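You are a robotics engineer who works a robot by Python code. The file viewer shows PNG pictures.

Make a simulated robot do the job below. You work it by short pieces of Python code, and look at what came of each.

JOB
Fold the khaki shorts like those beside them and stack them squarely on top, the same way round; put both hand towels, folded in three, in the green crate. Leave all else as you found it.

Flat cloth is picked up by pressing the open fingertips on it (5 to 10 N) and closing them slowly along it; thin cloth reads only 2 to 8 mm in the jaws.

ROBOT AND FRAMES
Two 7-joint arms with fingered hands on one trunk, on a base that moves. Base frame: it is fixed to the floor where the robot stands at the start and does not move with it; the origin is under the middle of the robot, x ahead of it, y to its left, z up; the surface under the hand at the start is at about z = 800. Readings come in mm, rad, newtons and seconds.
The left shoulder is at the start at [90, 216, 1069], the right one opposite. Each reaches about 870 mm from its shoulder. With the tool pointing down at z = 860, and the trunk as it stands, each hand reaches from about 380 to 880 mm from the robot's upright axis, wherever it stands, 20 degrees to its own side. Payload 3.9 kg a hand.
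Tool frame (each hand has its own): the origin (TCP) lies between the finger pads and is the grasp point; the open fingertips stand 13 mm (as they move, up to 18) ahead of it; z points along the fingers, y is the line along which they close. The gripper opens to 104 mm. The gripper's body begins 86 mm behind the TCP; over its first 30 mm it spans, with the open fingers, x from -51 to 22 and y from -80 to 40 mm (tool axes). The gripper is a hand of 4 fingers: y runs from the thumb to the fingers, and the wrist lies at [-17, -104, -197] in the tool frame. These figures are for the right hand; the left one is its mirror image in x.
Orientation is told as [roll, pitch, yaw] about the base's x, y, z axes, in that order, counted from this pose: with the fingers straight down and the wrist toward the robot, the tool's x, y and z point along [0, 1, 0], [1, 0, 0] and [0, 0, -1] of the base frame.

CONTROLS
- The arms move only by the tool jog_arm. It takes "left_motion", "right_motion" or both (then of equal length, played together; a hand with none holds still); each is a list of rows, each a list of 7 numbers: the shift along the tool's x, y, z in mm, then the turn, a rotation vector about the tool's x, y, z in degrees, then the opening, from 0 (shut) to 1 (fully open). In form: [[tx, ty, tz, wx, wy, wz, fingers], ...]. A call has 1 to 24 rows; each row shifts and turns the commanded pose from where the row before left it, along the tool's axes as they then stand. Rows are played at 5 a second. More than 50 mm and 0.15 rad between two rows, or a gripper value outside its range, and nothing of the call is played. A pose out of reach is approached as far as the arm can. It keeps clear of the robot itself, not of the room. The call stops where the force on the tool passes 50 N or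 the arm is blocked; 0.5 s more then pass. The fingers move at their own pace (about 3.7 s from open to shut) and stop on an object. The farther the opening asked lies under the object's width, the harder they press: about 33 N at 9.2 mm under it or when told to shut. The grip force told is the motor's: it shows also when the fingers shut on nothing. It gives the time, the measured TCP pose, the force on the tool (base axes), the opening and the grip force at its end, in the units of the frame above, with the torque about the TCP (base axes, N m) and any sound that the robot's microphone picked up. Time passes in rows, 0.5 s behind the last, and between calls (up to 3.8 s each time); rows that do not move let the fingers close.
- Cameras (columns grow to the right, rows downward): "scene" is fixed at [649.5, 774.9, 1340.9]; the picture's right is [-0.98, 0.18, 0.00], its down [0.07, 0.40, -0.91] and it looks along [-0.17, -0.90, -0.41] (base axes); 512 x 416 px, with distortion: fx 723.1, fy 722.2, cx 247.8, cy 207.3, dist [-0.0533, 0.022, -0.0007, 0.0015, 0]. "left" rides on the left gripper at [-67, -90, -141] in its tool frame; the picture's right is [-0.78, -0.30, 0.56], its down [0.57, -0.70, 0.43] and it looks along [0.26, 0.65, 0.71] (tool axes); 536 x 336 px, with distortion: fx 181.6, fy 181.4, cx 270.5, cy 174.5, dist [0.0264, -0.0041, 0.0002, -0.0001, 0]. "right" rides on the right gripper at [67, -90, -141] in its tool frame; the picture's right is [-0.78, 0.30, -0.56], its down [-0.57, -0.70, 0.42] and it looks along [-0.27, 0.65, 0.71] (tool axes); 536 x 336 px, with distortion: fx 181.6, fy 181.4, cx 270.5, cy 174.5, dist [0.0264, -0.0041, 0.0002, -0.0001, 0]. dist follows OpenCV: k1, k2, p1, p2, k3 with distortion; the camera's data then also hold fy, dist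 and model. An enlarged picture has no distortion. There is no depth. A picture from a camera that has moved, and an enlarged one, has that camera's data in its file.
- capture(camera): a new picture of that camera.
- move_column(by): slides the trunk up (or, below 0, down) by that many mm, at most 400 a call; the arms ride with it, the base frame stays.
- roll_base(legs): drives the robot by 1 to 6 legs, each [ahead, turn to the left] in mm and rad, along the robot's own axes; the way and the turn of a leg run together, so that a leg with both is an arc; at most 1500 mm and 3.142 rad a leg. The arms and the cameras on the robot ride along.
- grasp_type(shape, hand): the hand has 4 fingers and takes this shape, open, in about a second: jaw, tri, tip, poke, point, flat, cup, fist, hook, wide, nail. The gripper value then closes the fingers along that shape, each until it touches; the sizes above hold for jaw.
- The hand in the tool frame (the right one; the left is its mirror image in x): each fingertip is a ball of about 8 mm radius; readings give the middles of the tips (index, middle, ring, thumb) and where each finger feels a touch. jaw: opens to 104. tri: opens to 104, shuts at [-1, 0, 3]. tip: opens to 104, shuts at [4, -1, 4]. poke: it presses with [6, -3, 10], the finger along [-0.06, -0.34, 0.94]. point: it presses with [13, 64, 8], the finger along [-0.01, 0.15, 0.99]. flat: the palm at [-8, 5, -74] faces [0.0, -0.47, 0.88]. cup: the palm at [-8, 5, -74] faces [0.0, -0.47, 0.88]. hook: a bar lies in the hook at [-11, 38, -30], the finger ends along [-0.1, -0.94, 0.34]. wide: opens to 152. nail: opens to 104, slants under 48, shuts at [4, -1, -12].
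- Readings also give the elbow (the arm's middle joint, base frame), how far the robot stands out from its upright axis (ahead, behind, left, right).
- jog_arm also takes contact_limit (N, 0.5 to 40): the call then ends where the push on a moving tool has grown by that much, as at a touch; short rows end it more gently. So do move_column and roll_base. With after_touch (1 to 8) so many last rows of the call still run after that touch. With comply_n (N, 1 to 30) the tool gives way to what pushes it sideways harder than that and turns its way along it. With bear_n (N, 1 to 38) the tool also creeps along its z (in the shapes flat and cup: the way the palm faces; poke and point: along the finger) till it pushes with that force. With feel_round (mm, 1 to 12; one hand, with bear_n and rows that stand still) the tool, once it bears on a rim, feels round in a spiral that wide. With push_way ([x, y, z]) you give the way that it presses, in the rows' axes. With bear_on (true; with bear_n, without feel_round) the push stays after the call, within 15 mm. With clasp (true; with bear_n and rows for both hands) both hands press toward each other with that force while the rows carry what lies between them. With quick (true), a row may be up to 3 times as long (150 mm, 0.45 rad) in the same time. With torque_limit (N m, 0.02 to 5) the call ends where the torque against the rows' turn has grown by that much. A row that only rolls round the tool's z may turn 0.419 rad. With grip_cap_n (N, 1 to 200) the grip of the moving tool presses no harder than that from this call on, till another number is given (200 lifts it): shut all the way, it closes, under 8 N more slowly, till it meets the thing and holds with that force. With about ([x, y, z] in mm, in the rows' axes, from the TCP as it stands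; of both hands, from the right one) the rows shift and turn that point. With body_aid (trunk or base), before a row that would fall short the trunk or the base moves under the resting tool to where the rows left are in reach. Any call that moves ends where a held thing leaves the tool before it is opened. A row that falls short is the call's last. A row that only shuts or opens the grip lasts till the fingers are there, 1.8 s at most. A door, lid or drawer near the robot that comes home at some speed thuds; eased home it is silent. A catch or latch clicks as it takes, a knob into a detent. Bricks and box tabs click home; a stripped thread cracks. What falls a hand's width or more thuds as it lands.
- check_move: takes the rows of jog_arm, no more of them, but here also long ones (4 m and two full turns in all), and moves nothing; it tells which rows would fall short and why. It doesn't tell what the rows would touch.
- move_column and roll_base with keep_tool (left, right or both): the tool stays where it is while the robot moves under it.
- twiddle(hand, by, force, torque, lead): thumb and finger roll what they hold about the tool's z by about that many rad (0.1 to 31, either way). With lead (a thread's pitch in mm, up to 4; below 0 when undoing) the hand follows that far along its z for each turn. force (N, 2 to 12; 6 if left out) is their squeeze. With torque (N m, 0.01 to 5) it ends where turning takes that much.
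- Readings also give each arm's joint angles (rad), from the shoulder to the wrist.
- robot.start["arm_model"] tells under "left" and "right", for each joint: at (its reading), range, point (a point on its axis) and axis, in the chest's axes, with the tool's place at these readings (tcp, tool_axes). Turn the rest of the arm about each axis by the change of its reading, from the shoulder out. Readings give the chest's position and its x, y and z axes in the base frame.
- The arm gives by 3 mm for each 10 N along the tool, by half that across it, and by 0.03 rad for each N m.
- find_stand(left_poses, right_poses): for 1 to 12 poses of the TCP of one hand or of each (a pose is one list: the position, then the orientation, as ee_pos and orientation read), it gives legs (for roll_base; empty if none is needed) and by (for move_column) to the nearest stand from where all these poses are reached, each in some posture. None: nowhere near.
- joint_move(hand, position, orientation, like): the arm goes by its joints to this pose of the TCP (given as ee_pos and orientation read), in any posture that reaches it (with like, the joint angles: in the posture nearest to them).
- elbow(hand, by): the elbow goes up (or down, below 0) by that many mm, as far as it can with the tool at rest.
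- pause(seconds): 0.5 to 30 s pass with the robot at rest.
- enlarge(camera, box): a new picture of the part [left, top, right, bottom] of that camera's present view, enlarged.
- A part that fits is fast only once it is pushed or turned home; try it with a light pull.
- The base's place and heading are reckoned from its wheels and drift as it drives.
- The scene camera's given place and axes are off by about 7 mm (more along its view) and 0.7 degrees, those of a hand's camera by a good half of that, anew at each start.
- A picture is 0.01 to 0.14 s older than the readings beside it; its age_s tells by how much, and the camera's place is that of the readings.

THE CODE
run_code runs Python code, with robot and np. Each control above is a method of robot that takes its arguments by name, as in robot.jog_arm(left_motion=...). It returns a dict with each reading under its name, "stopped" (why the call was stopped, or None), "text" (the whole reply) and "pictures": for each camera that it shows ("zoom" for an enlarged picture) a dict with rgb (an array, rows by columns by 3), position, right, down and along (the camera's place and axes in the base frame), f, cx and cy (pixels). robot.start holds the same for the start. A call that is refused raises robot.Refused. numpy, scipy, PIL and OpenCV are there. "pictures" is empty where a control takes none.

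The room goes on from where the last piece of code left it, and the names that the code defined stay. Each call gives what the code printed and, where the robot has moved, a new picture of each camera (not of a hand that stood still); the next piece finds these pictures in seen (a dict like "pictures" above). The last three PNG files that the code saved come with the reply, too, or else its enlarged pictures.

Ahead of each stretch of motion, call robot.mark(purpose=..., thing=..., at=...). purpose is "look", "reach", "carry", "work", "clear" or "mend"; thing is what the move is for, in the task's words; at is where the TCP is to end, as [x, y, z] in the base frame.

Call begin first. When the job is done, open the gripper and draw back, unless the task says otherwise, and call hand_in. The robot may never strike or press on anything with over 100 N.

Request:
begin()

```text
The code runs in /workdir/runs/start0.
time: 0.0
left_ee_pos: [625.4, 12.1, 1021.1]
left_orientation: [0.005, 0.009, 0.0]
left_force: [0.0, 0.0, 0.0]
left_moment: [0.0, 0.0, 0.0]
left_gripper_width: 103.7
left_grip_force: 0.1
left_shape: jaw
left_fingertips: [[-12.0, 58.8, 2.6], [10.7, 60.6, 4.2], [34.9, 60.0, -1.1], [0.2, -60.4, 0.6]]
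left_joint angles: [1.684, 0.812, -1.107, 1.375, -1.89, 1.477, -2.229]
left_elbow: [351.8, 316.0, 1145.8]
right_ee_pos: [419.4, -451.7, 894.7]
right_orientation: [0.005, -0.002, 0.009]
right_force: [0.0, 0.0, 0.0]
right_moment: [0.0, 0.0, 0.0]
right_gripper_width: 103.7
right_grip_force: 0.0
right_shape: jaw
right_fingertips: [[11.9, 59.5, 2.8], [-10.7, 60.8, 3.7], [-35.6, 58.7, 0.3], [-0.4, -59.9, 0.8]]
right_joint angles: [-0.785, 1.288, 0.866, 2.325, 1.342, -1.129, 0.367]
right_elbow: [-30.0, -496.8, 1020.0]
trunk travel left (down, up): [-500.0, 440.0]
robot x, y, heading: [-3.9, 0.9, 0.0]
stands out: [700.0, 240.0, 390.0, 560.0]
chest position: [0.3, -0.4, 1047.5]
chest axes: [[1.0, 0.0, -0.0001], [0.0, 1.0, 0.0001], [0.0001, -0.0001, 1.0]]
at 0 s; pictures: scene, right, left
```

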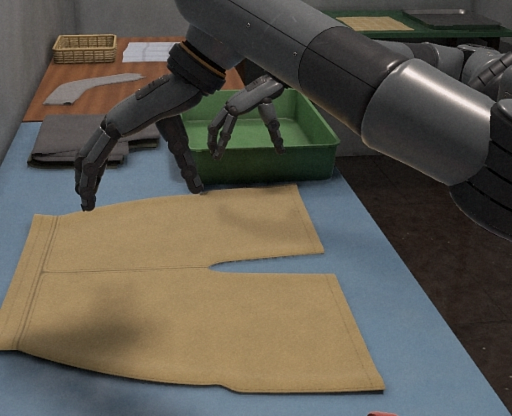

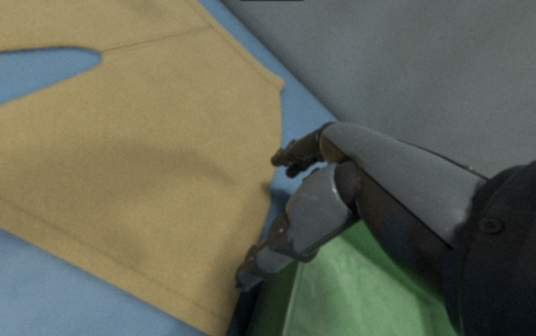

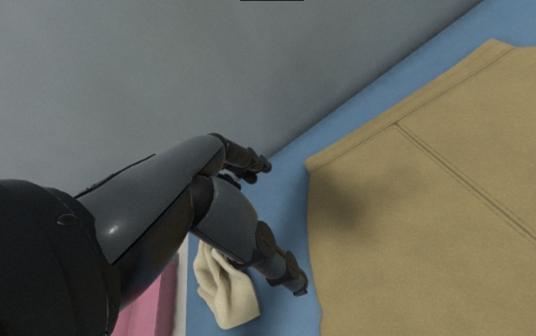

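```python
import numpy as np, cv2, json
from PIL import Image
print(robot.start.keys())
for k,v in robot.start['pictures'].items():
    print(k,{a:(b if a!='rgb' else b.shape) for a,b in v.items()})
print(json.dumps(robot.start['arm_model'],default=lambda o:np.array(o).tolist()))
r=robot.enlarge(camera='scene',box=[0,20,256,228])
Image.fromarray(r['pictures']['zoom']['rgb']).save('z1.png')
print({a:(b if a!='rgb' else b.shape) for a,b in r['pictures']['zoom'].items()})
r=robot.enlarge(camera='scene',box=[150,0,512,294])
Image.fromarray(r['pictures']['zoom']['rgb']).save('z2.png')
r=robot.enlarge(camera='scene',box=[0,100,512,416])
Image.fromarray(r['pictures']['zoom']['rgb']).save('z3.png')
```

```text
dict_keys(['stopped', 'text', 'time', 'left_ee_pos', 'left_orientation', 'left_force', 'left_moment', 'left_gripper_width', 'left_grip_force', 'left_shape', 'left_fingertips', 'left_joint angles', 'left_elbow', 'right_ee_pos', 'right_orientation', 'right_force', 'right_moment', 'right_gripper_width', 'right_grip_force', 'right_shape', 'right_fingertips', 'right_joint angles', 'right_elbow', 'trunk travel left (down, up)', 'robot x, y, heading', 'stands out', 'chest position', 'chest axes', 'pictures', 'arm_model'])
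scene {'position': array([ 649.5,  774.9, 1340.9]), 'right': array([-0.9834,  0.1816,  0.    ]), 'down': array([ 0.0738,  0.3998, -0.9136]), 'along': array([-0.1659, -0.8984, -0.4066]), 'f': 723.1, 'cx': 247.8, 'cy': 207.3, 'fy': 722.2, 'dist': array([-0.0533,  0.022 , -0.0007,  0.0015,  0.    ]), 'model': 'radial', 'age_s': 0.052, 'rgb': (416, 512, 3)}
right {'position': array([ 328. , -385.7, 1036.2]), 'right': array([ 0.3004, -0.7758,  0.5549]), 'down': array([-0.6963, -0.576 , -0.4282]), 'along': array([ 0.6518, -0.2578, -0.7132]), 'f': 181.6, 'cx': 270.5, 'cy': 174.5, 'fy': 181.4, 'dist': array([ 0.0264, -0.0041,  0.0002, -0.0001,  0.    ]), 'model': 'radial', 'age_s': 0.046, 'rgb': (336, 536, 3)}
left {'position': array([ 537.1,  -55.6, 1162. ]), 'right': array([-0.3013, -0.7737, -0.5574]), 'down': array([-0.7044,  0.5745, -0.4168]), 'along': array([ 0.6427,  0.267 , -0.7181]), 'f': 181.6, 'cx': 270.5, 'cy': 174.5, 'fy': 181.4, 'dist': array([ 0.0264, -0.0041,  0.0002, -0.0001,  0.    ]), 'model': 'radial', 'age_s': 0.04, 'rgb': (336, 536, 3)}
{"left": {"at": [1.68407, 0.81175, -1.10706, 1.3748, -1.89072, 1.47655, -2.22931], "range": [[-1.15192, 2.96706], [-0.40143, 2.56563], [-2.56563, 2.56563], [0.03491, 2.51327], [-2.86234, 2.86234], [-2.00713, 2.00713], [-3.00197, 3.00197]], "point": [[69.8, 153.7, 0.1], [90.3, 216.4, 21.9], [165.4, 254.5, 42.6], [352.2, 316.8, 98.2], [434.8, 248.8, 134.7], [522.3, 28.5, 171.2], [555.0, 28.7, 127.1]], "axis": [[0.0, -0.9554, -0.2954], [-0.1131, -0.2935, 0.9492], [-0.8663, -0.4387, -0.2389], [0.3189, -0.1174, -0.9405], [-0.546, 0.7884, -0.2835], [0.6352, 0.6102, 0.4735], [-0.5953, -0.0039, 0.8035]], "slides": [false, false, false, false, false, false, false], "tcp": [625.1, 12.6, -26.2], "tool_axes": [[-0.0005, 1.0, 0.0044], [1.0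, 0.0005, -0.0082], [-0.0082, 0.0044, -1.0]]}, "right": {"at": [-0.78487, 1.28718, 0.86568, 2.32495, 1.34146, -1.12975, 0.36634], "range": [[-1.15192, 2.96706], [-0.40143, 2.56563], [-2.56563, 2.56563], [0.03491, 2.51327], [-2.86234, 2.86234], [-2.00713, 2.00713], [-3.00197, 3.00197]], "point": [[69.8, -153.4, 0.1], [55.3, -221.1, 5.8], [21.5, -300.3, -5.1], [-30.2, -497.0, -27.1], [81.1, -489.0, -8.8], [314.2, -469.7, 43.8], [347.4, -469.3, 0.0]], "axis": [[0.0, -0.9553, 0.2956], [-0.7076, 0.2089, 0.6751], [-0.3894, -0.9124, -0.1257], [-0.1567, -0.0689, 0.9852], [0.9282, 0.3307, 0.1707], [0.2931, -0.9322, 0.2122], [0.6036, 0.0083, -0.7973]], "slides": [false, false, false, false, false, false, false], "tcp": [419.0, -451.2, -152.4], "tool_axes": [[-0.0081, 1.0, 0.0043], [1.0, 0.0081, 0.0023], [0.0022, 0.0043, -1.0]]}}
{'position': array([ 649.5,  774.9, 1340.9]), 'right': array([-0.9834,  0.1816,  0.    ]), 'down': array([ 0.0738,  0.3998, -0.9136]), 'along': array([-0.1659, -0.8984, -0.4066]), 'f': 1430.6, 'cx': 495.7, 'cy': 374.4, 'age_s': 0.052, 'rgb': (416, 512, 3)}
at 0 s; pictures: z1.png, z2.png, z3.png
```

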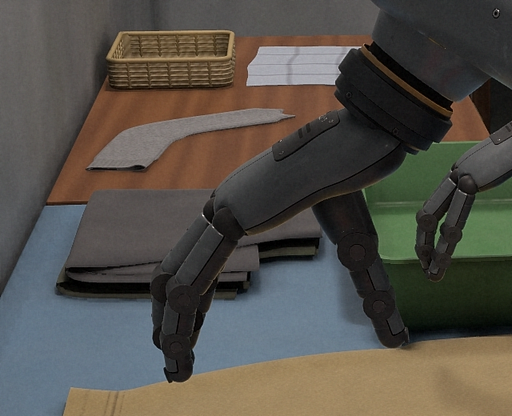

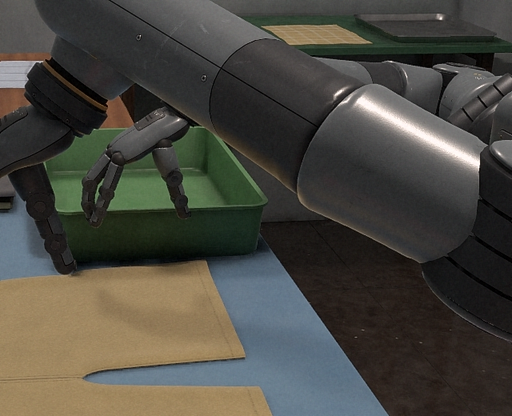

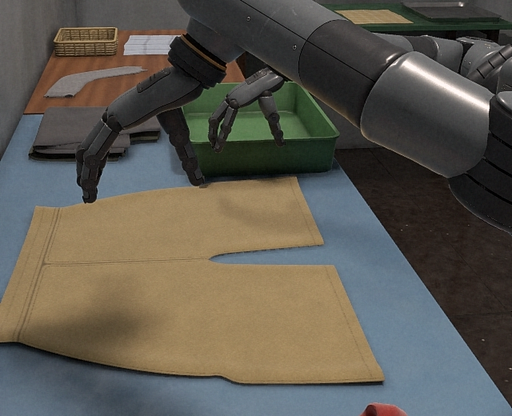

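```python
from scipy.spatial.transform import Rotation as Rot
def proj(c,P):
    P=np.asarray(P,float); d=P-np.asarray(c['position'])
    x=d@np.asarray(c['right']); y=d@np.asarray(c['down']); z=d@np.asarray(c['along'])
    z=np.where(z<1,np.nan,z)
    x=x/z;y=y/z
    if 'dist' in c and c['dist'] is not None:
        k1,k2,p1,p2,k3=c['dist']; r2=x*x+y*y
        bad=r2>4.2
        f=1+k1*r2+k2*r2*r2+k3*r2**3
        x,y=x*f+2*p1*x*y+p2*(r2+2*x*x), y*f+p1*(r2+2*y*y)+2*p2*x*y
        x=np.where(bad,np.nan,x)
    return np.stack([c['f']*x+c['cx'],c.get('fy',c['f'])*y+c['cy']],-1)
def ray(c,uv):
    uv=np.asarray(uv,float).reshape(-1,1,2)
    K=np.array([[c['f'],0,c['cx']],[0,c.get('fy',c['f']),c['cy']],[0,0,1]])
    D=np.array(c['dist']) if 'dist' in c else np.zeros(5)
    n=cv2.undistortPointsIter(uv,K,D,None,None,(cv2.TERM_CRITERIA_COUNT|cv2.TERM_CRITERIA_EPS,50,1e-9)).reshape(-1,2)
    d=n[:,:1]*np.asarray(c['right'])+n[:,1:]*np.asarray(c['down'])+np.asarray(c['along'])
    return d/np.linalg.norm(d,axis=1,keepdims=True)
def bp(c,uv,z=800):
    d=ray(c,uv); p=np.asarray(c['position'])
    t=(z-p[2])/d[:,2]
    return np.round(p+d*t[:,None],1)
def tri(obs):
    A=np.zeros((3,3));b=np.zeros(3)
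    for c,uv in obs:
        d=ray(c,uv)[0];M=np.eye(3)-np.outer(d,d);A+=M;b+=M@np.asarray(c['position'])
    P=np.linalg.solve(A,b)
    e=[np.linalg.norm(np.cross(ray(c,uv)[0],P-c['position'])) for c,uv in obs]
    return np.round(P,1),np.round(e,1)
def ortho(c,z=800,xr=(200,1000),yr=(-900,700),s=0.8,grid=100,name=None,gain=1.0):
    # picture: up=+x, right=-y
    H=int((xr[1]-xr[0])*s);W=int((yr[1]-yr[0])*s)
    X=xr[1]-(np.arange(H)+.5)/s;Y=yr[1]-(np.arange(W)+.5)/s
    XX,YY=np.meshgrid(X,Y,indexing='ij')
    uv=proj(c,np.stack([XX,YY,np.full_like(XX,z)],-1))
    uv=np.nan_to_num(uv,nan=-10).astype(np.float32)
    im=cv2.remap(np.ascontiguousarray(c['rgb']),uv[...,0],uv[...,1],cv2.INTER_CUBIC)
    im=np.clip(im.astype(float)*gain,0,255).astype(np.uint8)
    if grid:
        ov=im.copy()
        for x in range(int(np.ceil(xr[0]/grid))*grid,int(xr[1]),grid):
            r=int((xr[1]-x)*s);cv2.line(ov,(0,r),(W,r),(255,255,255),1)
        for y in range(int(np.ceil(yr[0]/grid))*grid,int(yr[1]),grid):
            q=int((yr[1]-y)*s);cv2.line(ov,(q,0),(q,H),(255,255,255),1)
        im=cv2.addWeighted(ov,0.25,im,0.75,0)
        for x in range(int(np.ceil(xr[0]/grid))*grid,int(xr[1]),grid):
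            r=int((xr[1]-x)*s);cv2.putText(im,str(x),(2,r-2),0,0.4,(255,255,0),1)
        for y in range(int(np.ceil(yr[0]/grid))*grid,int(yr[1]),grid):
            q=int((yr[1]-y)*s);cv2.putText(im,str(y),(q+2,12),0,0.4,(0,255,255),1)
    if name: Image.fromarray(im).save(name)
    return im
S0=robot.start['pictures']
ortho(S0['scene'],name='o1.png',yr=(-1200,400))
ortho(S0['left'],name='o2.png',yr=(-700,900))
ortho(S0['right'],name='o3.png',yr=(-1200,400))
```

```text
at 0 s; pictures: o1.png, o2.png, o3.png
```

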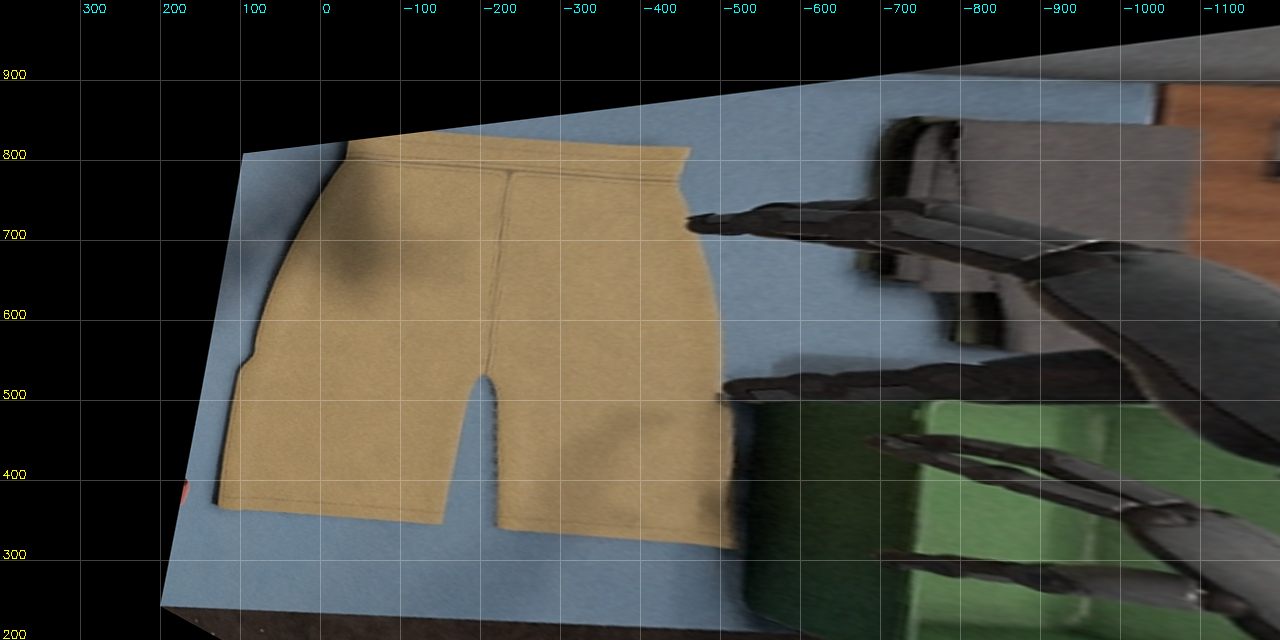

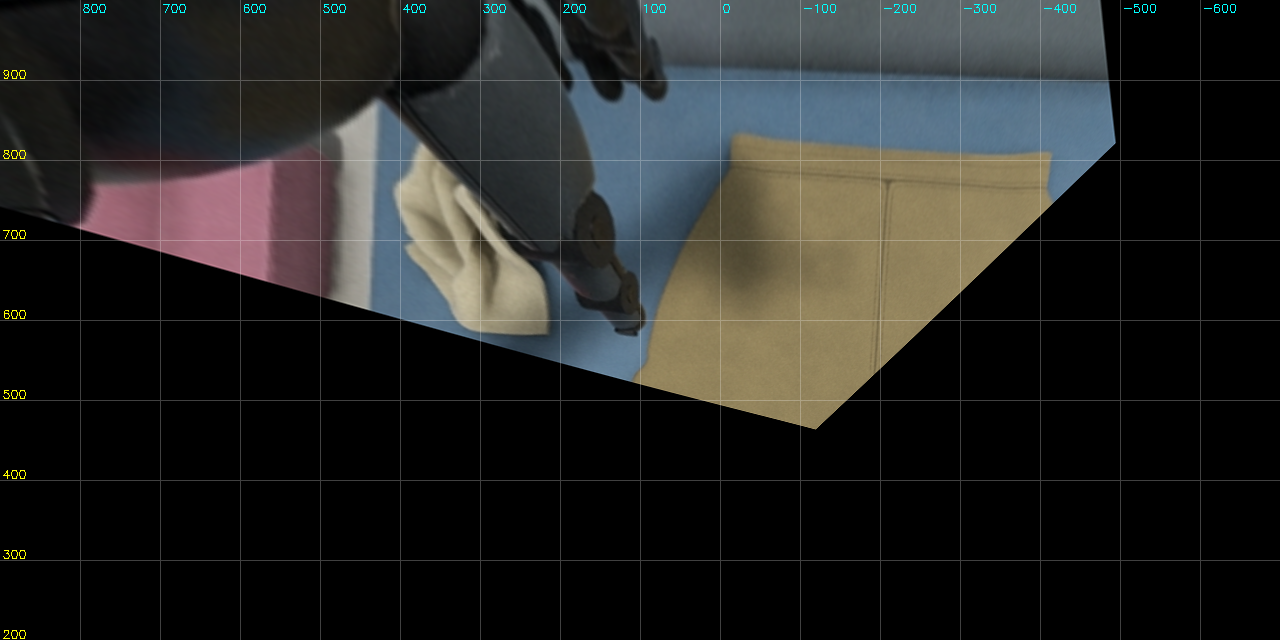

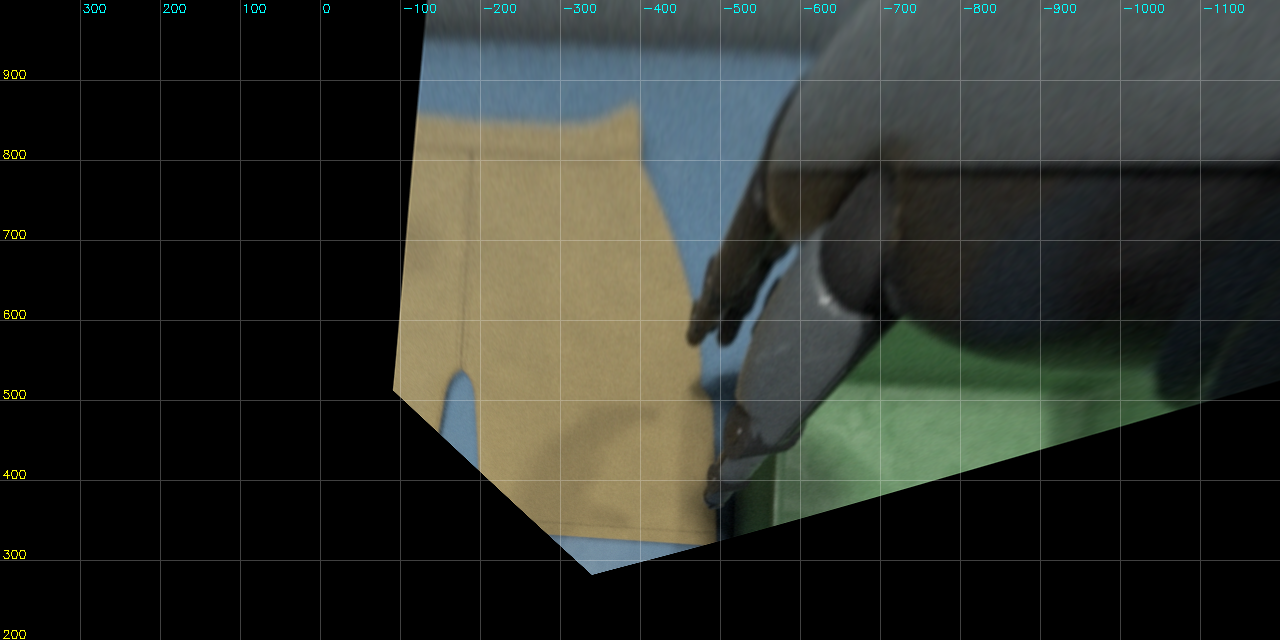

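```python
def zoom(cam,box,name=None,up=2,gamma=1.0):
    r=robot.enlarge(camera=cam,box=box); c=r['pictures']['zoom']
    im=c['rgb']
    if gamma!=1: im=(255*(im/255.)**gamma).astype(np.uint8)
    if name: Image.fromarray(cv2.resize(im,None,fx=up,fy=up,interpolation=cv2.INTER_CUBIC)).save(name)
    return c
za=zoom('scene',[20,100,105,169],'z1.png',gamma=0.6)
zb=zoom('scene',[90,100,175,169],'z2.png',gamma=0.6)
zc=zoom('left',[110,170,330,336],'z3.png',gamma=0.8)
```

```text
at 0 s; pictures: z1.png, z2.png, z3.png
```

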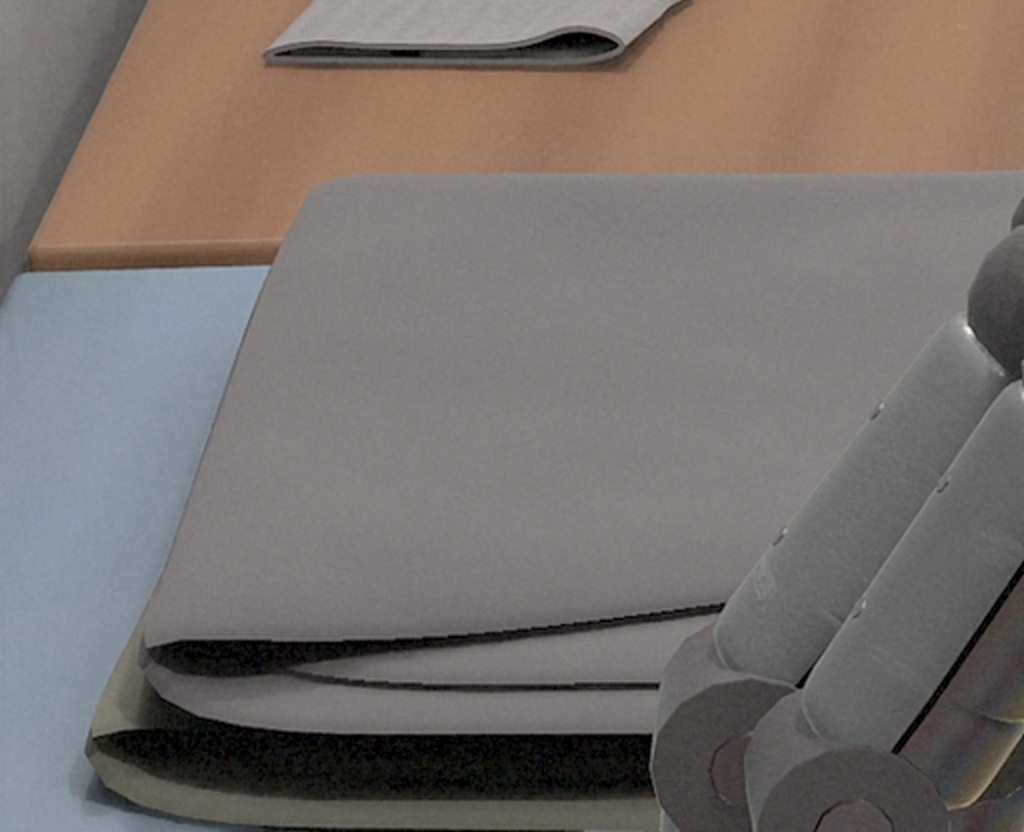

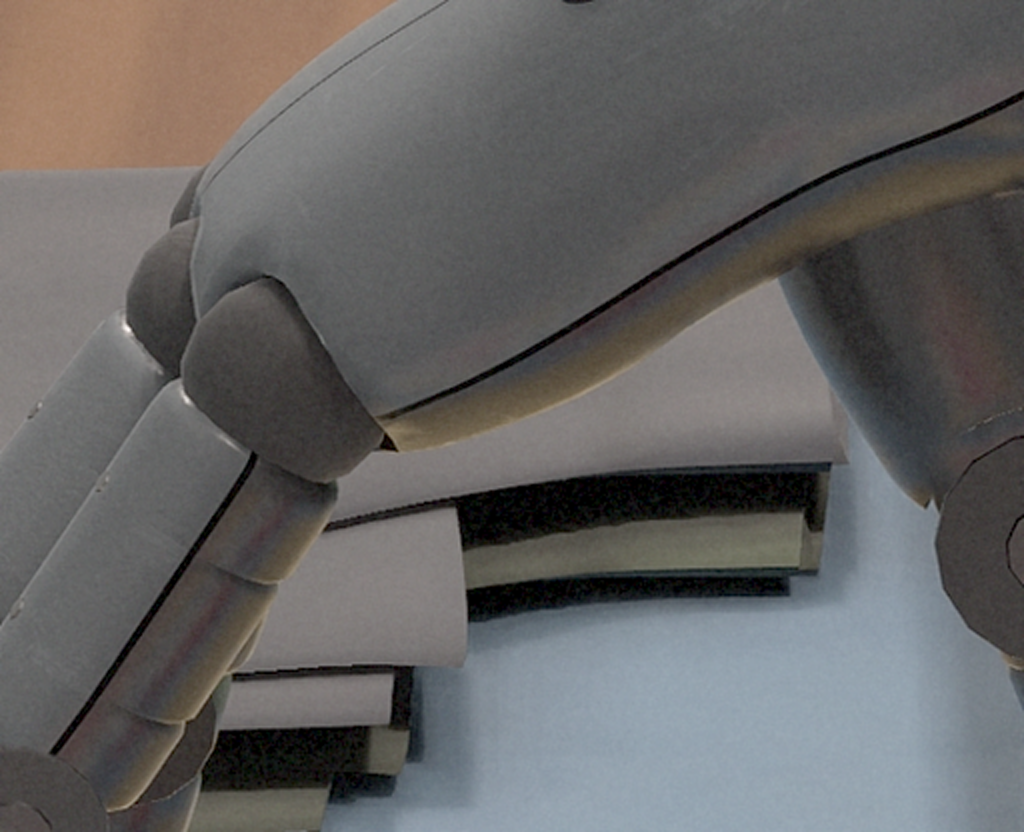

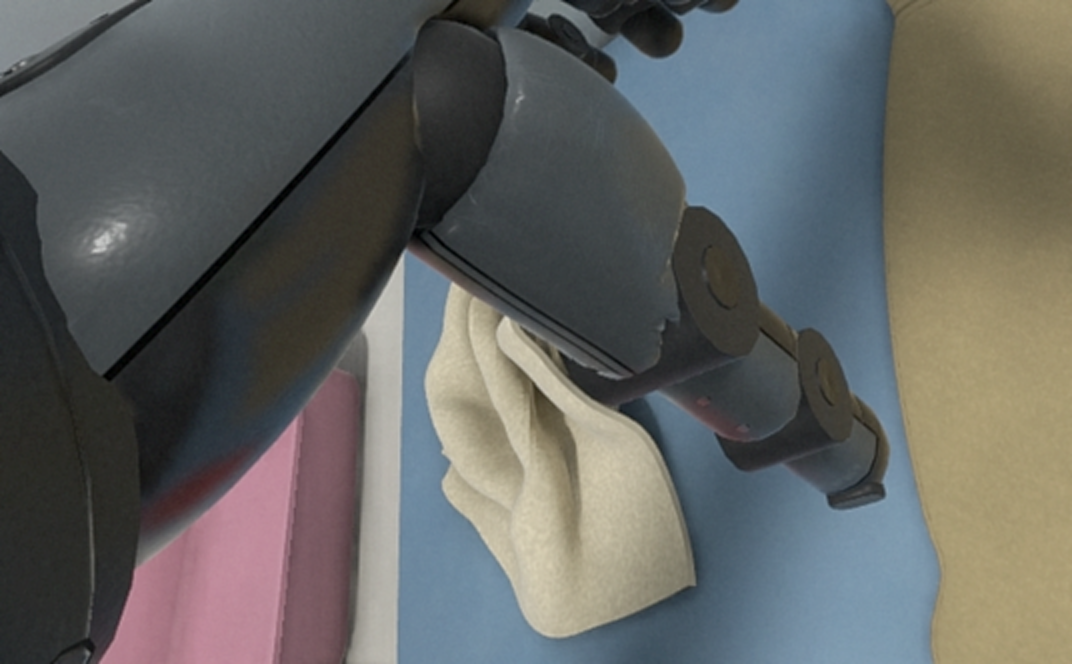

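```python
import time
z1=zoom('scene',[110,20,195,89],'z1.png',gamma=0.9)
z2=zoom('scene',[335,347,420,416],'z2.png',gamma=0.9)
z3=zoom('scene',[325,0,440,93],'z3.png',gamma=0.9)
sc,L0,R0=S0['scene'],S0['left'],S0['right']
print('crotch',tri([(sc,(210,266)),(R0,(102,57))]))
print('seam top',tri([(sc,(44,271)),(L0,(397,123)),(R0,(211,27))]))
print('waist R',tri([(sc,(34,213)),(L0,(492,39)),(R0,(284,79))]))
```

```text
crotch (array([ 528. , -191.2,  808.8]), array([2.1, 2.1]))
seam top (array([ 770.7, -206.6,  815. ]), array([7.5, 8.9, 2.6]))
waist R (array([ 798.5, -392. ,  828.5]), array([ 8.1, 11.5,  4.1]))
at 0 s; pictures: z1.png, z2.png, z3.png
```

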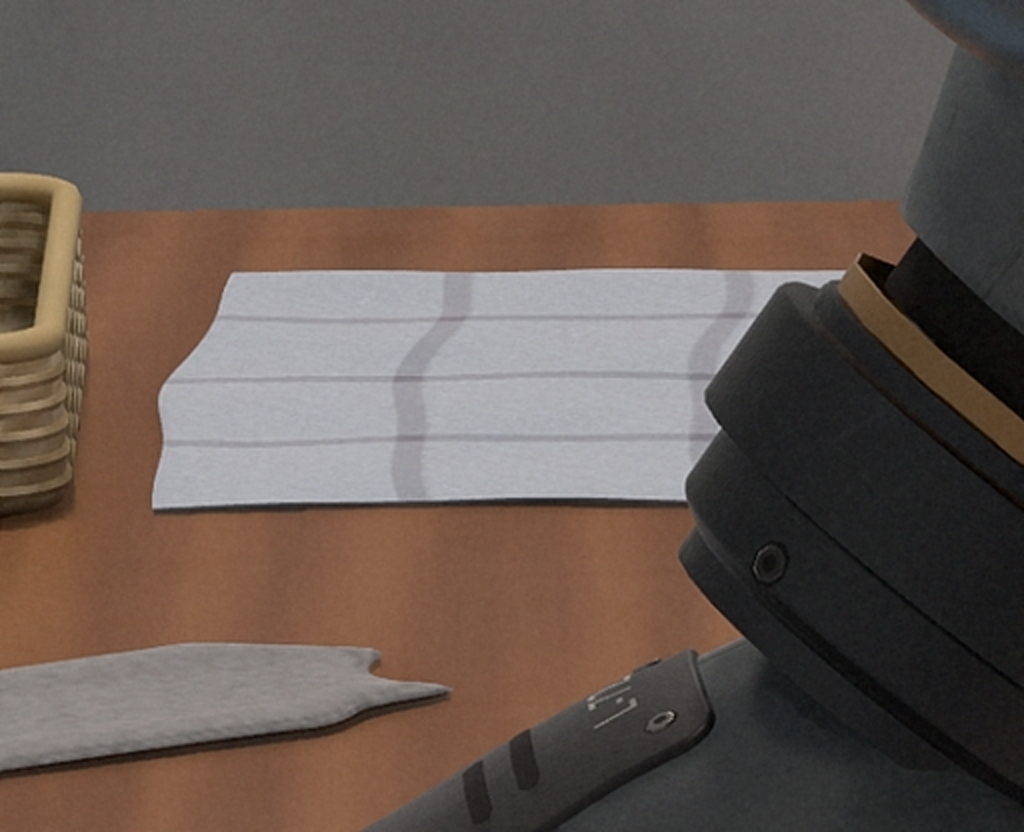

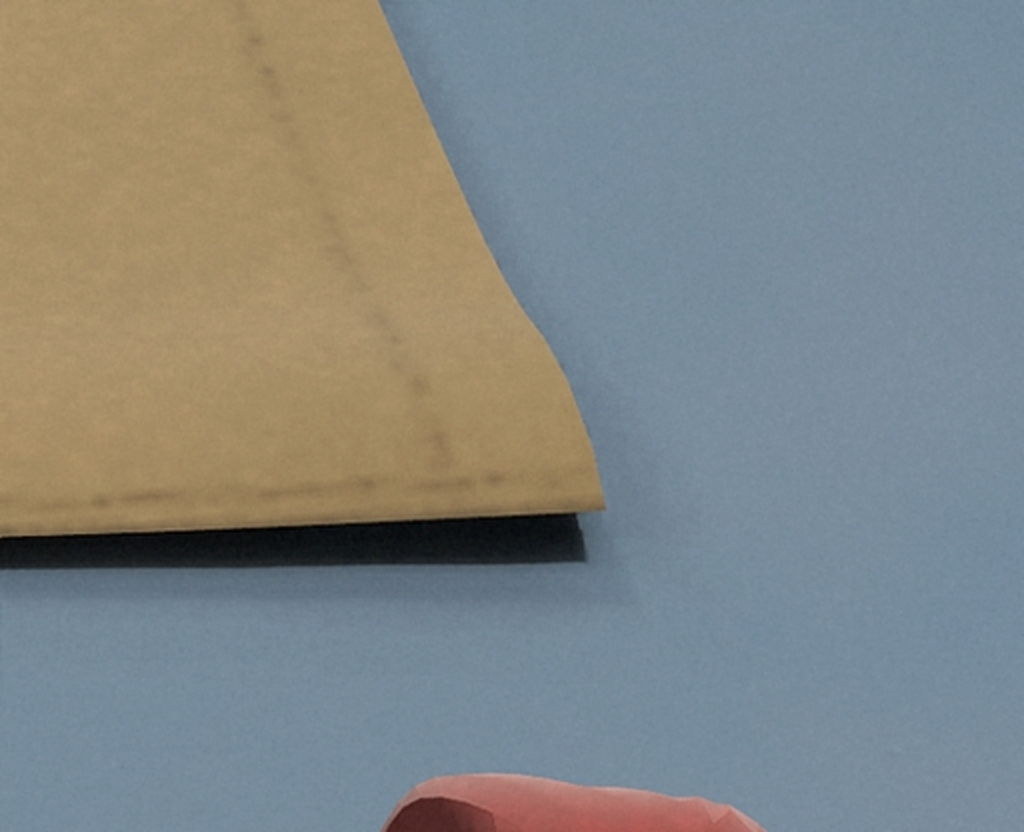

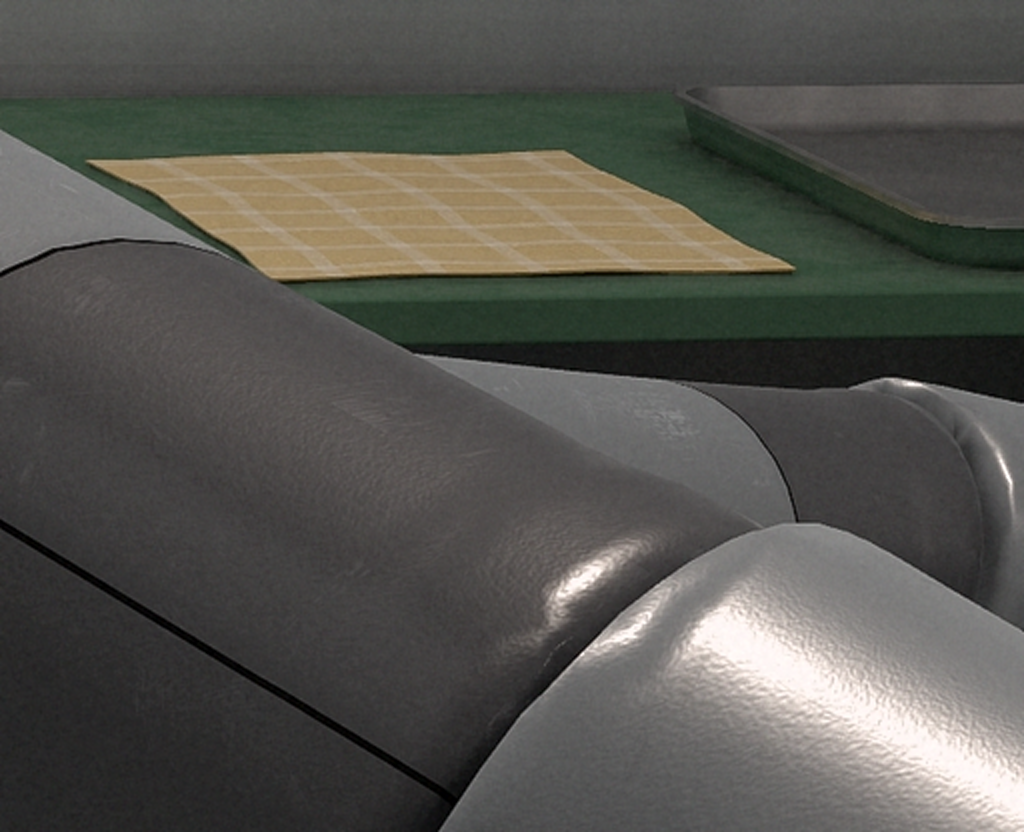

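```python
from scipy.spatial.transform import Slerp
R00=np.array([[0,1,0],[1,0,0],[0,0,-1.]]).T
def RM(o): return Rot.from_euler('xyz',o).as_matrix()@R00
def RD(roll=0,pitch=0,yaw=0): return RM(np.radians([roll,pitch,yaw]))
def ORI(R): return Rot.from_matrix(R@R00.T).as_euler('xyz')
def Rz(d): return Rot.from_euler('z',d,degrees=True).as_matrix()
ST={'r':robot.start}
def upd(r,show=True):
    ST['r']=r
    if show:
        print('t',r['time'],'stopped:',r['stopped'])
        for h in('left','right'):
            if h+'_ee_pos' in r:
                print(' ',h,r[h+'_ee_pos'],np.round(np.degrees(r[h+'_orientation']),1).tolist(),'F',r[h+'_force'],'w',r[h+'_gripper_width'],'gf',r[h+'_grip_force'])
    return r
def pose(h):
    r=ST['r']; return np.array(r[h+'_ee_pos'],float),RM(r[h+'_orientation'])
def rows_from(p,R,seq):
    out=[]
    for (q,Q,g) in seq:
        q=np.asarray(q,float)
        t=R.T@(q-p); w=Rot.from_matrix(R.T@Q).as_rotvec(degrees=True)
        out.append([float(a) for a in (*t,*w,g)]); p,R=q,Q
    return out
AM=robot.start['arm_model']
def fk(h,q):
    m=AM[h]; R=np.eye(3); t=np.zeros(3); pts=[];axs=[]
    for i in range(7):
        a=np.array(m['axis'][i]);a=a/np.linalg.norm(a);p=np.array(m['point'][i])
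        pts.append(R@p+t);axs.append(R@a)
        Ri=Rot.from_rotvec(a*(q[i]-m['at'][i])).as_matrix()
        t=R@(p-Ri@p)+t;R=R@Ri
    T=np.array(m['tool_axes']).T
    u,_,vt=np.linalg.svd(T);T=u@vt
    return R@np.array(m['tcp'])+t,R@T,np.array(pts),np.array(axs)
def ik(h,p,R,q0,it=80):
    q=np.array(q0,float);rg=np.array(AM[h]['range'])
    for k in range(it):
        P,Q,pts,axs=fk(h,q)
        e=np.r_[(p-P)/300,Rot.from_matrix(R@Q.T).as_rotvec()]
        if np.linalg.norm(e)<1e-3:break
        J=np.vstack([np.cross(axs,P-pts).T/300,axs.T])
        free=np.ones(7,bool)
        for _ in range(3):
            Jf=J*free
            dq=Jf.T@np.linalg.solve(Jf@Jf.T+0.003*np.eye(6),e)
            v=((q+dq<rg[:,0]+.03)&(dq<0))|((q+dq>rg[:,1]-.03)&(dq>0))
            if not (v&free).any():break
            free&=~v
        dq*=min(1,0.3/max(abs(dq).max(),1e-9))
        q=np.clip(q+dq,rg[:,0]+.02,rg[:,1]-.02)
    return q,np.linalg.norm(e[:3])*300,np.degrees(np.linalg.norm(e[3:]))
for h in('left','right'):
    print(h,np.round(fk(h,np.zeros(7))[2]),np.round(fk(h,np.zeros(7))[0]))
    print(np.round(fk(h,np.zeros(7))[3],2)); print(np.round(fk(h,np.zeros(7))[1],2))
p,R=pose('right')
rows=rows_from(p,R,[((430,-600,1030),RD(0,0,-35),1),((450,-750,1050),RD(0,0,-60),1)])
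r=robot.check_move(right_motion=rows); print(r['text'])
print(r.keys())
```

```text
left [[  70.  154.    0.]
 [  70.  223.   -0.]
 [  70.  223.  -87.]
 [ 100.  223. -289.]
 [  70.  223. -398.]
 [  70.  285. -630.]
 [  70.  285. -685.]] [  35.  268. -850.]
[[ 0.   -0.96 -0.3 ]
 [ 1.   -0.    0.  ]
 [-0.    0.    1.  ]
 [ 0.   -1.    0.  ]
 [ 0.    0.    1.  ]
 [ 0.   -1.    0.  ]
 [ 0.    0.    1.  ]]
[[-0.   0.8 -0.6]
 [ 1.  -0.  -0. ]
 [-0.  -0.6 -0.8]]
right [[  70. -153.    0.]
 [  70. -223.    0.]
 [  70. -223.  -87.]
 [ 100. -223. -289.]
 [  70. -223. -398.]
 [  70. -284. -630.]
 [  70. -285. -685.]] [  35. -268. -850.]
[[ 0.   -0.96  0.3 ]
 [-1.   -0.   -0.  ]
 [ 0.   -0.   -1.  ]
 [-0.   -1.    0.  ]
 [-0.   -0.   -1.  ]
 [-0.   -1.    0.  ]
 [-0.   -0.   -1.  ]]
[[-0.   0.8 -0.6]
 [ 1.   0.  -0. ]
 [-0.  -0.6 -0.8]]
every row is in reach
right fingertips at the last pose, as now bent (base frame): [[489.0, -795.0, 1047.0], [470.0, -807.0, 1046.0], [448.0, -818.0, 1050.0], [419.0, -698.0, 1049.0]]
dict_keys(['stopped', 'text', 'every row is in reach', 'right fingertips at the last pose, as now bent (base frame)', 'pictures'])
at 0 s; pictures: scene
```

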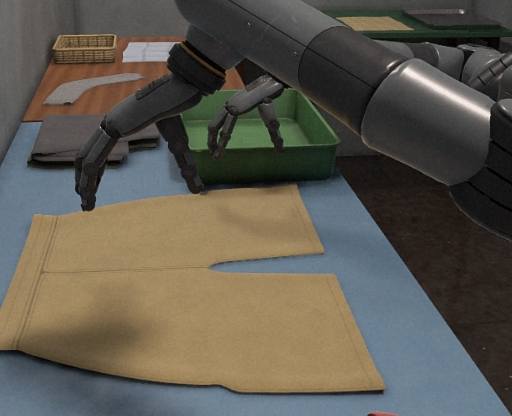

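```python
CAMT={}
for h in('left','right'):
    p=np.array(robot.start[h+'_ee_pos']);R=RM(robot.start[h+'_orientation']);c=S0[h]
    CAMT[h]=dict(position=R.T@(c['position']-p),right=R.T@c['right'],down=R.T@c['down'],along=R.T@c['along'])
def cam_at(h,p,R):
    c=dict(S0[h]);t=CAMT[h]
    c['position']=np.asarray(p)+R@t['position']
    for k in('right','down','along'):c[k]=R@t[k]
    return c
stack=np.array([[560,-780,830],[560,-1000,830],[850,-1000,830],[850,-700,830],[640,-680,810]])
crate=np.array([[200,-520,900],[510,-520,900],[510,-950,900],[200,-950,900]])
def preview(h,p,R,polys):
    c=cam_at(h,p,R);im=(S0[h]['rgb']*0.6).astype(np.uint8).copy()
    for P in polys:
        P=np.asarray(P,float);Q=np.concatenate([np.linspace(P[i],P[(i+1)%len(P)],20) for i in range(len(P))])
        uv=proj(c,Q)
        for u in uv:
            if np.isfinite(u).all() and abs(u).max()<2000: cv2.circle(im,(int(u[0]),int(u[1])),1,(255,0,0),-1)
    cv2.putText(im,str(np.round(c['position'])),(5,20),0,0.5,(255,255,0),1)
    return im
c=[((480,-700,1020),(0,0,-35)),((480,-720,1020),(0,0,-60)),((520,-760,1000),(0,0,-50)),((470,-800,1000),(0,0,-40))]
ims=[preview('right',p,RD(*o),[stack,crate]) for p,o in c]
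Image.fromarray(np.vstack([np.hstack(ims[:2]),np.hstack(ims[2:])])).save('p.png')
print(bp(sc,[(183,150),(338,146),(298,90),(190,91)],900)); print(bp(sc,[(190,183),(331,178)],800))
```

```text
[[ 539.3 -474.2  900. ]
 [ 254.3 -444.1  900. ]
 [ 228.8 -849.6  900. ]
 [ 481.1 -887.4  900. ]]
[[ 520.4 -558.3  800. ]
 [ 236.6 -533.3  800. ]]
at 0 s; pictures: p.png
```

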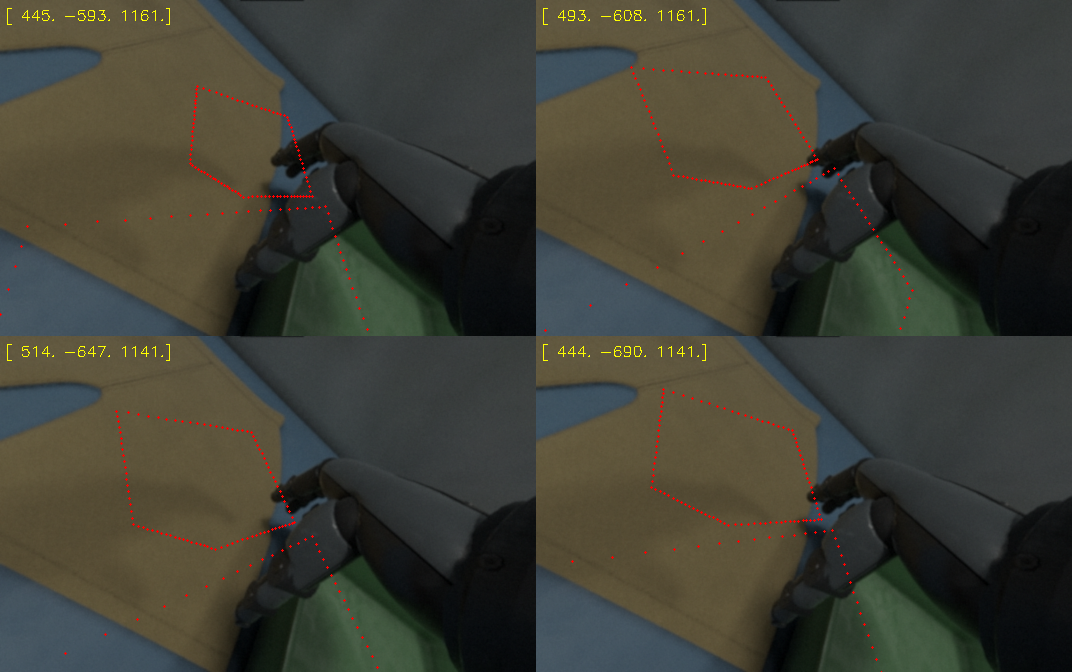

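```python
from scipy.interpolate import PchipInterpolator
def plan(ways,step=40,rstep=7.5,start=None,nmin=1):
    """ways: {hand:[(p,R,g),...]} equal length; smooth path through them. returns {hand:[(p,R,g)]}"""
    D={};n=None
    for h,w in ways.items():
        p0,R0_=(pose(h) if start is None else start[h][:2])
        g0=GR[h] if start is None else start[h][2]
        P=np.array([p0]+[np.asarray(a[0],float) for a in w]);Rs=[R0_]+[a[1] for a in w];G=np.array([g0]+[a[2] for a in w],float)
        D[h]=(P,Rs,G);n=len(P)
    seg=np.zeros(n-1)+1e-3
    for h,(P,Rs,G) in D.items():
        for i in range(n-1):
            seg[i]=max(seg[i],np.linalg.norm(P[i+1]-P[i])/step,np.degrees(Rot.from_matrix(Rs[i].T@Rs[i+1]).magnitude())/rstep)
    T=np.r_[0,np.cumsum(seg)]
    tt=np.linspace(0,T[-1],600);F={};cost=np.zeros(599)+1e-6
    for h,(P,Rs,G) in D.items():
        fp=PchipInterpolator(T,P);fr=Slerp(T,Rot.from_matrix(np.array(Rs)));F[h]=(fp,fr,G)
        pp=fp(tt);rr=fr(tt)
        cost=np.maximum(cost,np.maximum(np.linalg.norm(np.diff(pp,axis=0),axis=1)/step,np.degrees((rr[:-1].inv()*rr[1:]).magnitude())/rstep))
    C=np.r_[0,np.cumsum(cost)];N=max(nmin,int(np.ceil(C[-1]-1e-3)))
    ts=np.interp(np.linspace(0,C[-1],N+1)[1:],C,tt);ts=np.clip(ts,0,T[-1])
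    return {h:[(fp(t),fr(t).as_matrix(),float(np.clip(np.interp(t,T,G),0,1))) for t in ts] for h,(fp,fr,G) in F.items()}
GR={'left':1.0,'right':1.0}
def play(seqs,check=False,show=True,**kw):
    N=len(next(iter(seqs.values())));nc=int(np.ceil(N/24));b=np.linspace(0,N,nc+1).round().astype(int)
    rows={h:rows_from(*pose(h),s) for h,s in seqs.items()}
    if check:
        idx=np.unique(np.linspace(0,N-1,min(N,24)).round().astype(int))
        r=robot.check_move(**{h+'_motion':rows_from(*pose(h),[s[i] for i in idx]) for h,s in seqs.items()})
        print(N,'rows;',r['text']);return r
    for i in range(nc):
        r=robot.jog_arm(**{h+'_motion':rows[h][b[i]:b[i+1]] for h in rows},**kw)
        for h in rows:GR[h]=rows[h][b[i+1]-1][6]
        upd(r,show and (i==nc-1 or bool(r['stopped'])))
        if r['stopped'] or 'short' in r['text']:
            print(r['text'][:900])
            if r['stopped']:break
    return r
def go(check=False,step=40,rstep=7.5,left=None,right=None,nmin=1,**kw):
    ways={h:w for h,w in(('left',left),('right',right)) if w}
    return play(plan(ways,step,rstep,nmin=nmin),check=check,**kw)
robot.mark(purpose='look',thing='the folded shorts beside the khaki shorts',at=[470,-790,1000])
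r=go(right=[((425,-480,975),RD(0,0,-8),1),((470,-790,1000),RD(0,0,-45),1)])
print(r['text'])
```

```text
t 2.8 stopped: None
  left [625.3, 11.9, 1021.0] [0.3, 0.5, 0.0] F [0.3, -0.2, -0.2] w 103.7 gf 0.1
  right [468.7, -790.4, 1000.7] [0.2, 0.1, -45.1] F [-0.2, -0.2, 0.1] w 103.7 gf 0.0
time: 2.8
left_ee_pos: [625.3, 11.9, 1021.0]
left_orientation: [0.005, 0.009, 0.0]
left_force: [0.3, -0.2, -0.2]
left_moment: [0.02, 0.03, 0.01]
left_gripper_width: 103.7
left_grip_force: 0.1
left_shape: jaw
left_fingertips: [[-12.0, 58.8, 2.6], [10.7, 60.6, 4.2], [34.9, 60.0, -1.1], [0.2, -60.4, 0.6]]
left_joint angles: [1.682, 0.812, -1.108, 1.375, -1.892, 1.475, -2.229]
left_elbow: [351.8, 316.0, 1145.8]
right_ee_pos: [468.7, -790.4, 1000.7]
right_orientation: [0.003, 0.002, -0.787]
right_force: [-0.2, -0.2, 0.1]
right_moment: [-0.01, -0.04, 0.02]
right_gripper_width: 103.7
right_grip_force: 0.0
right_shape: jaw
right_fingertips: [[11.9, 59.5, 2.8], [-10.7, 60.8, 3.7], [-34.8, 60.3, 0.1], [-0.4, -59.9, 0.8]]
right_joint angles: [-0.913, 2.145, 0.559, 0.862, 2.044, -0.937, 0.264]
right_elbow: [143.1, -471.9, 1172.0]
right joints allow a turn about the tool's z of: [0.873, -0.175]
trunk travel left (down, up): [-500.0, 440.0]
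robot x, y, heading: [-3.9, 0.9, 0.0]
stands out: [700.0, 240.0, 390.0, 870.0]
chest position: [-0.2, -0.5, 1048.5]
chest axes: [[1.0, 0.0, 0.0001], [0.0, 1.0, 0.0003], [-0.0001, -0.0003, 1.0]]
at 3 s; pictures: scene, right
```

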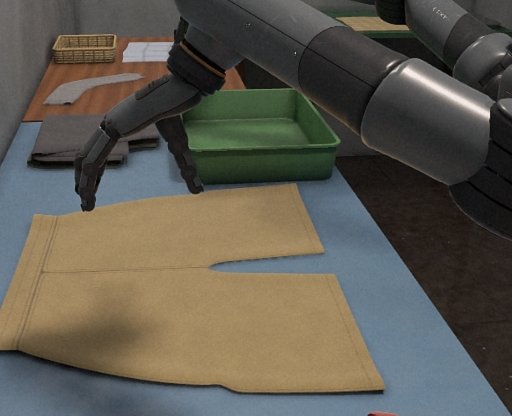

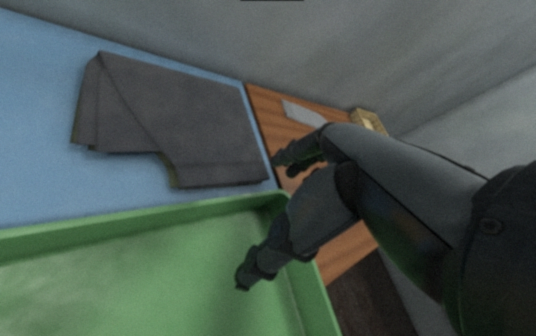

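```python
R1=seen['right']
zs=zoom('right',[55,40,295,200],'z1.png',gamma=0.65)
zt=zoom('right',[60,100,200,200],'z2.png',gamma=0.6)
ortho(zs,z=825,xr=(480,930),yr=(-1080,-600),s=2,grid=50,name='o1.png',gain=1.6)
```

```text
at 3 s; pictures: z1.png, z2.png, o1.png
```

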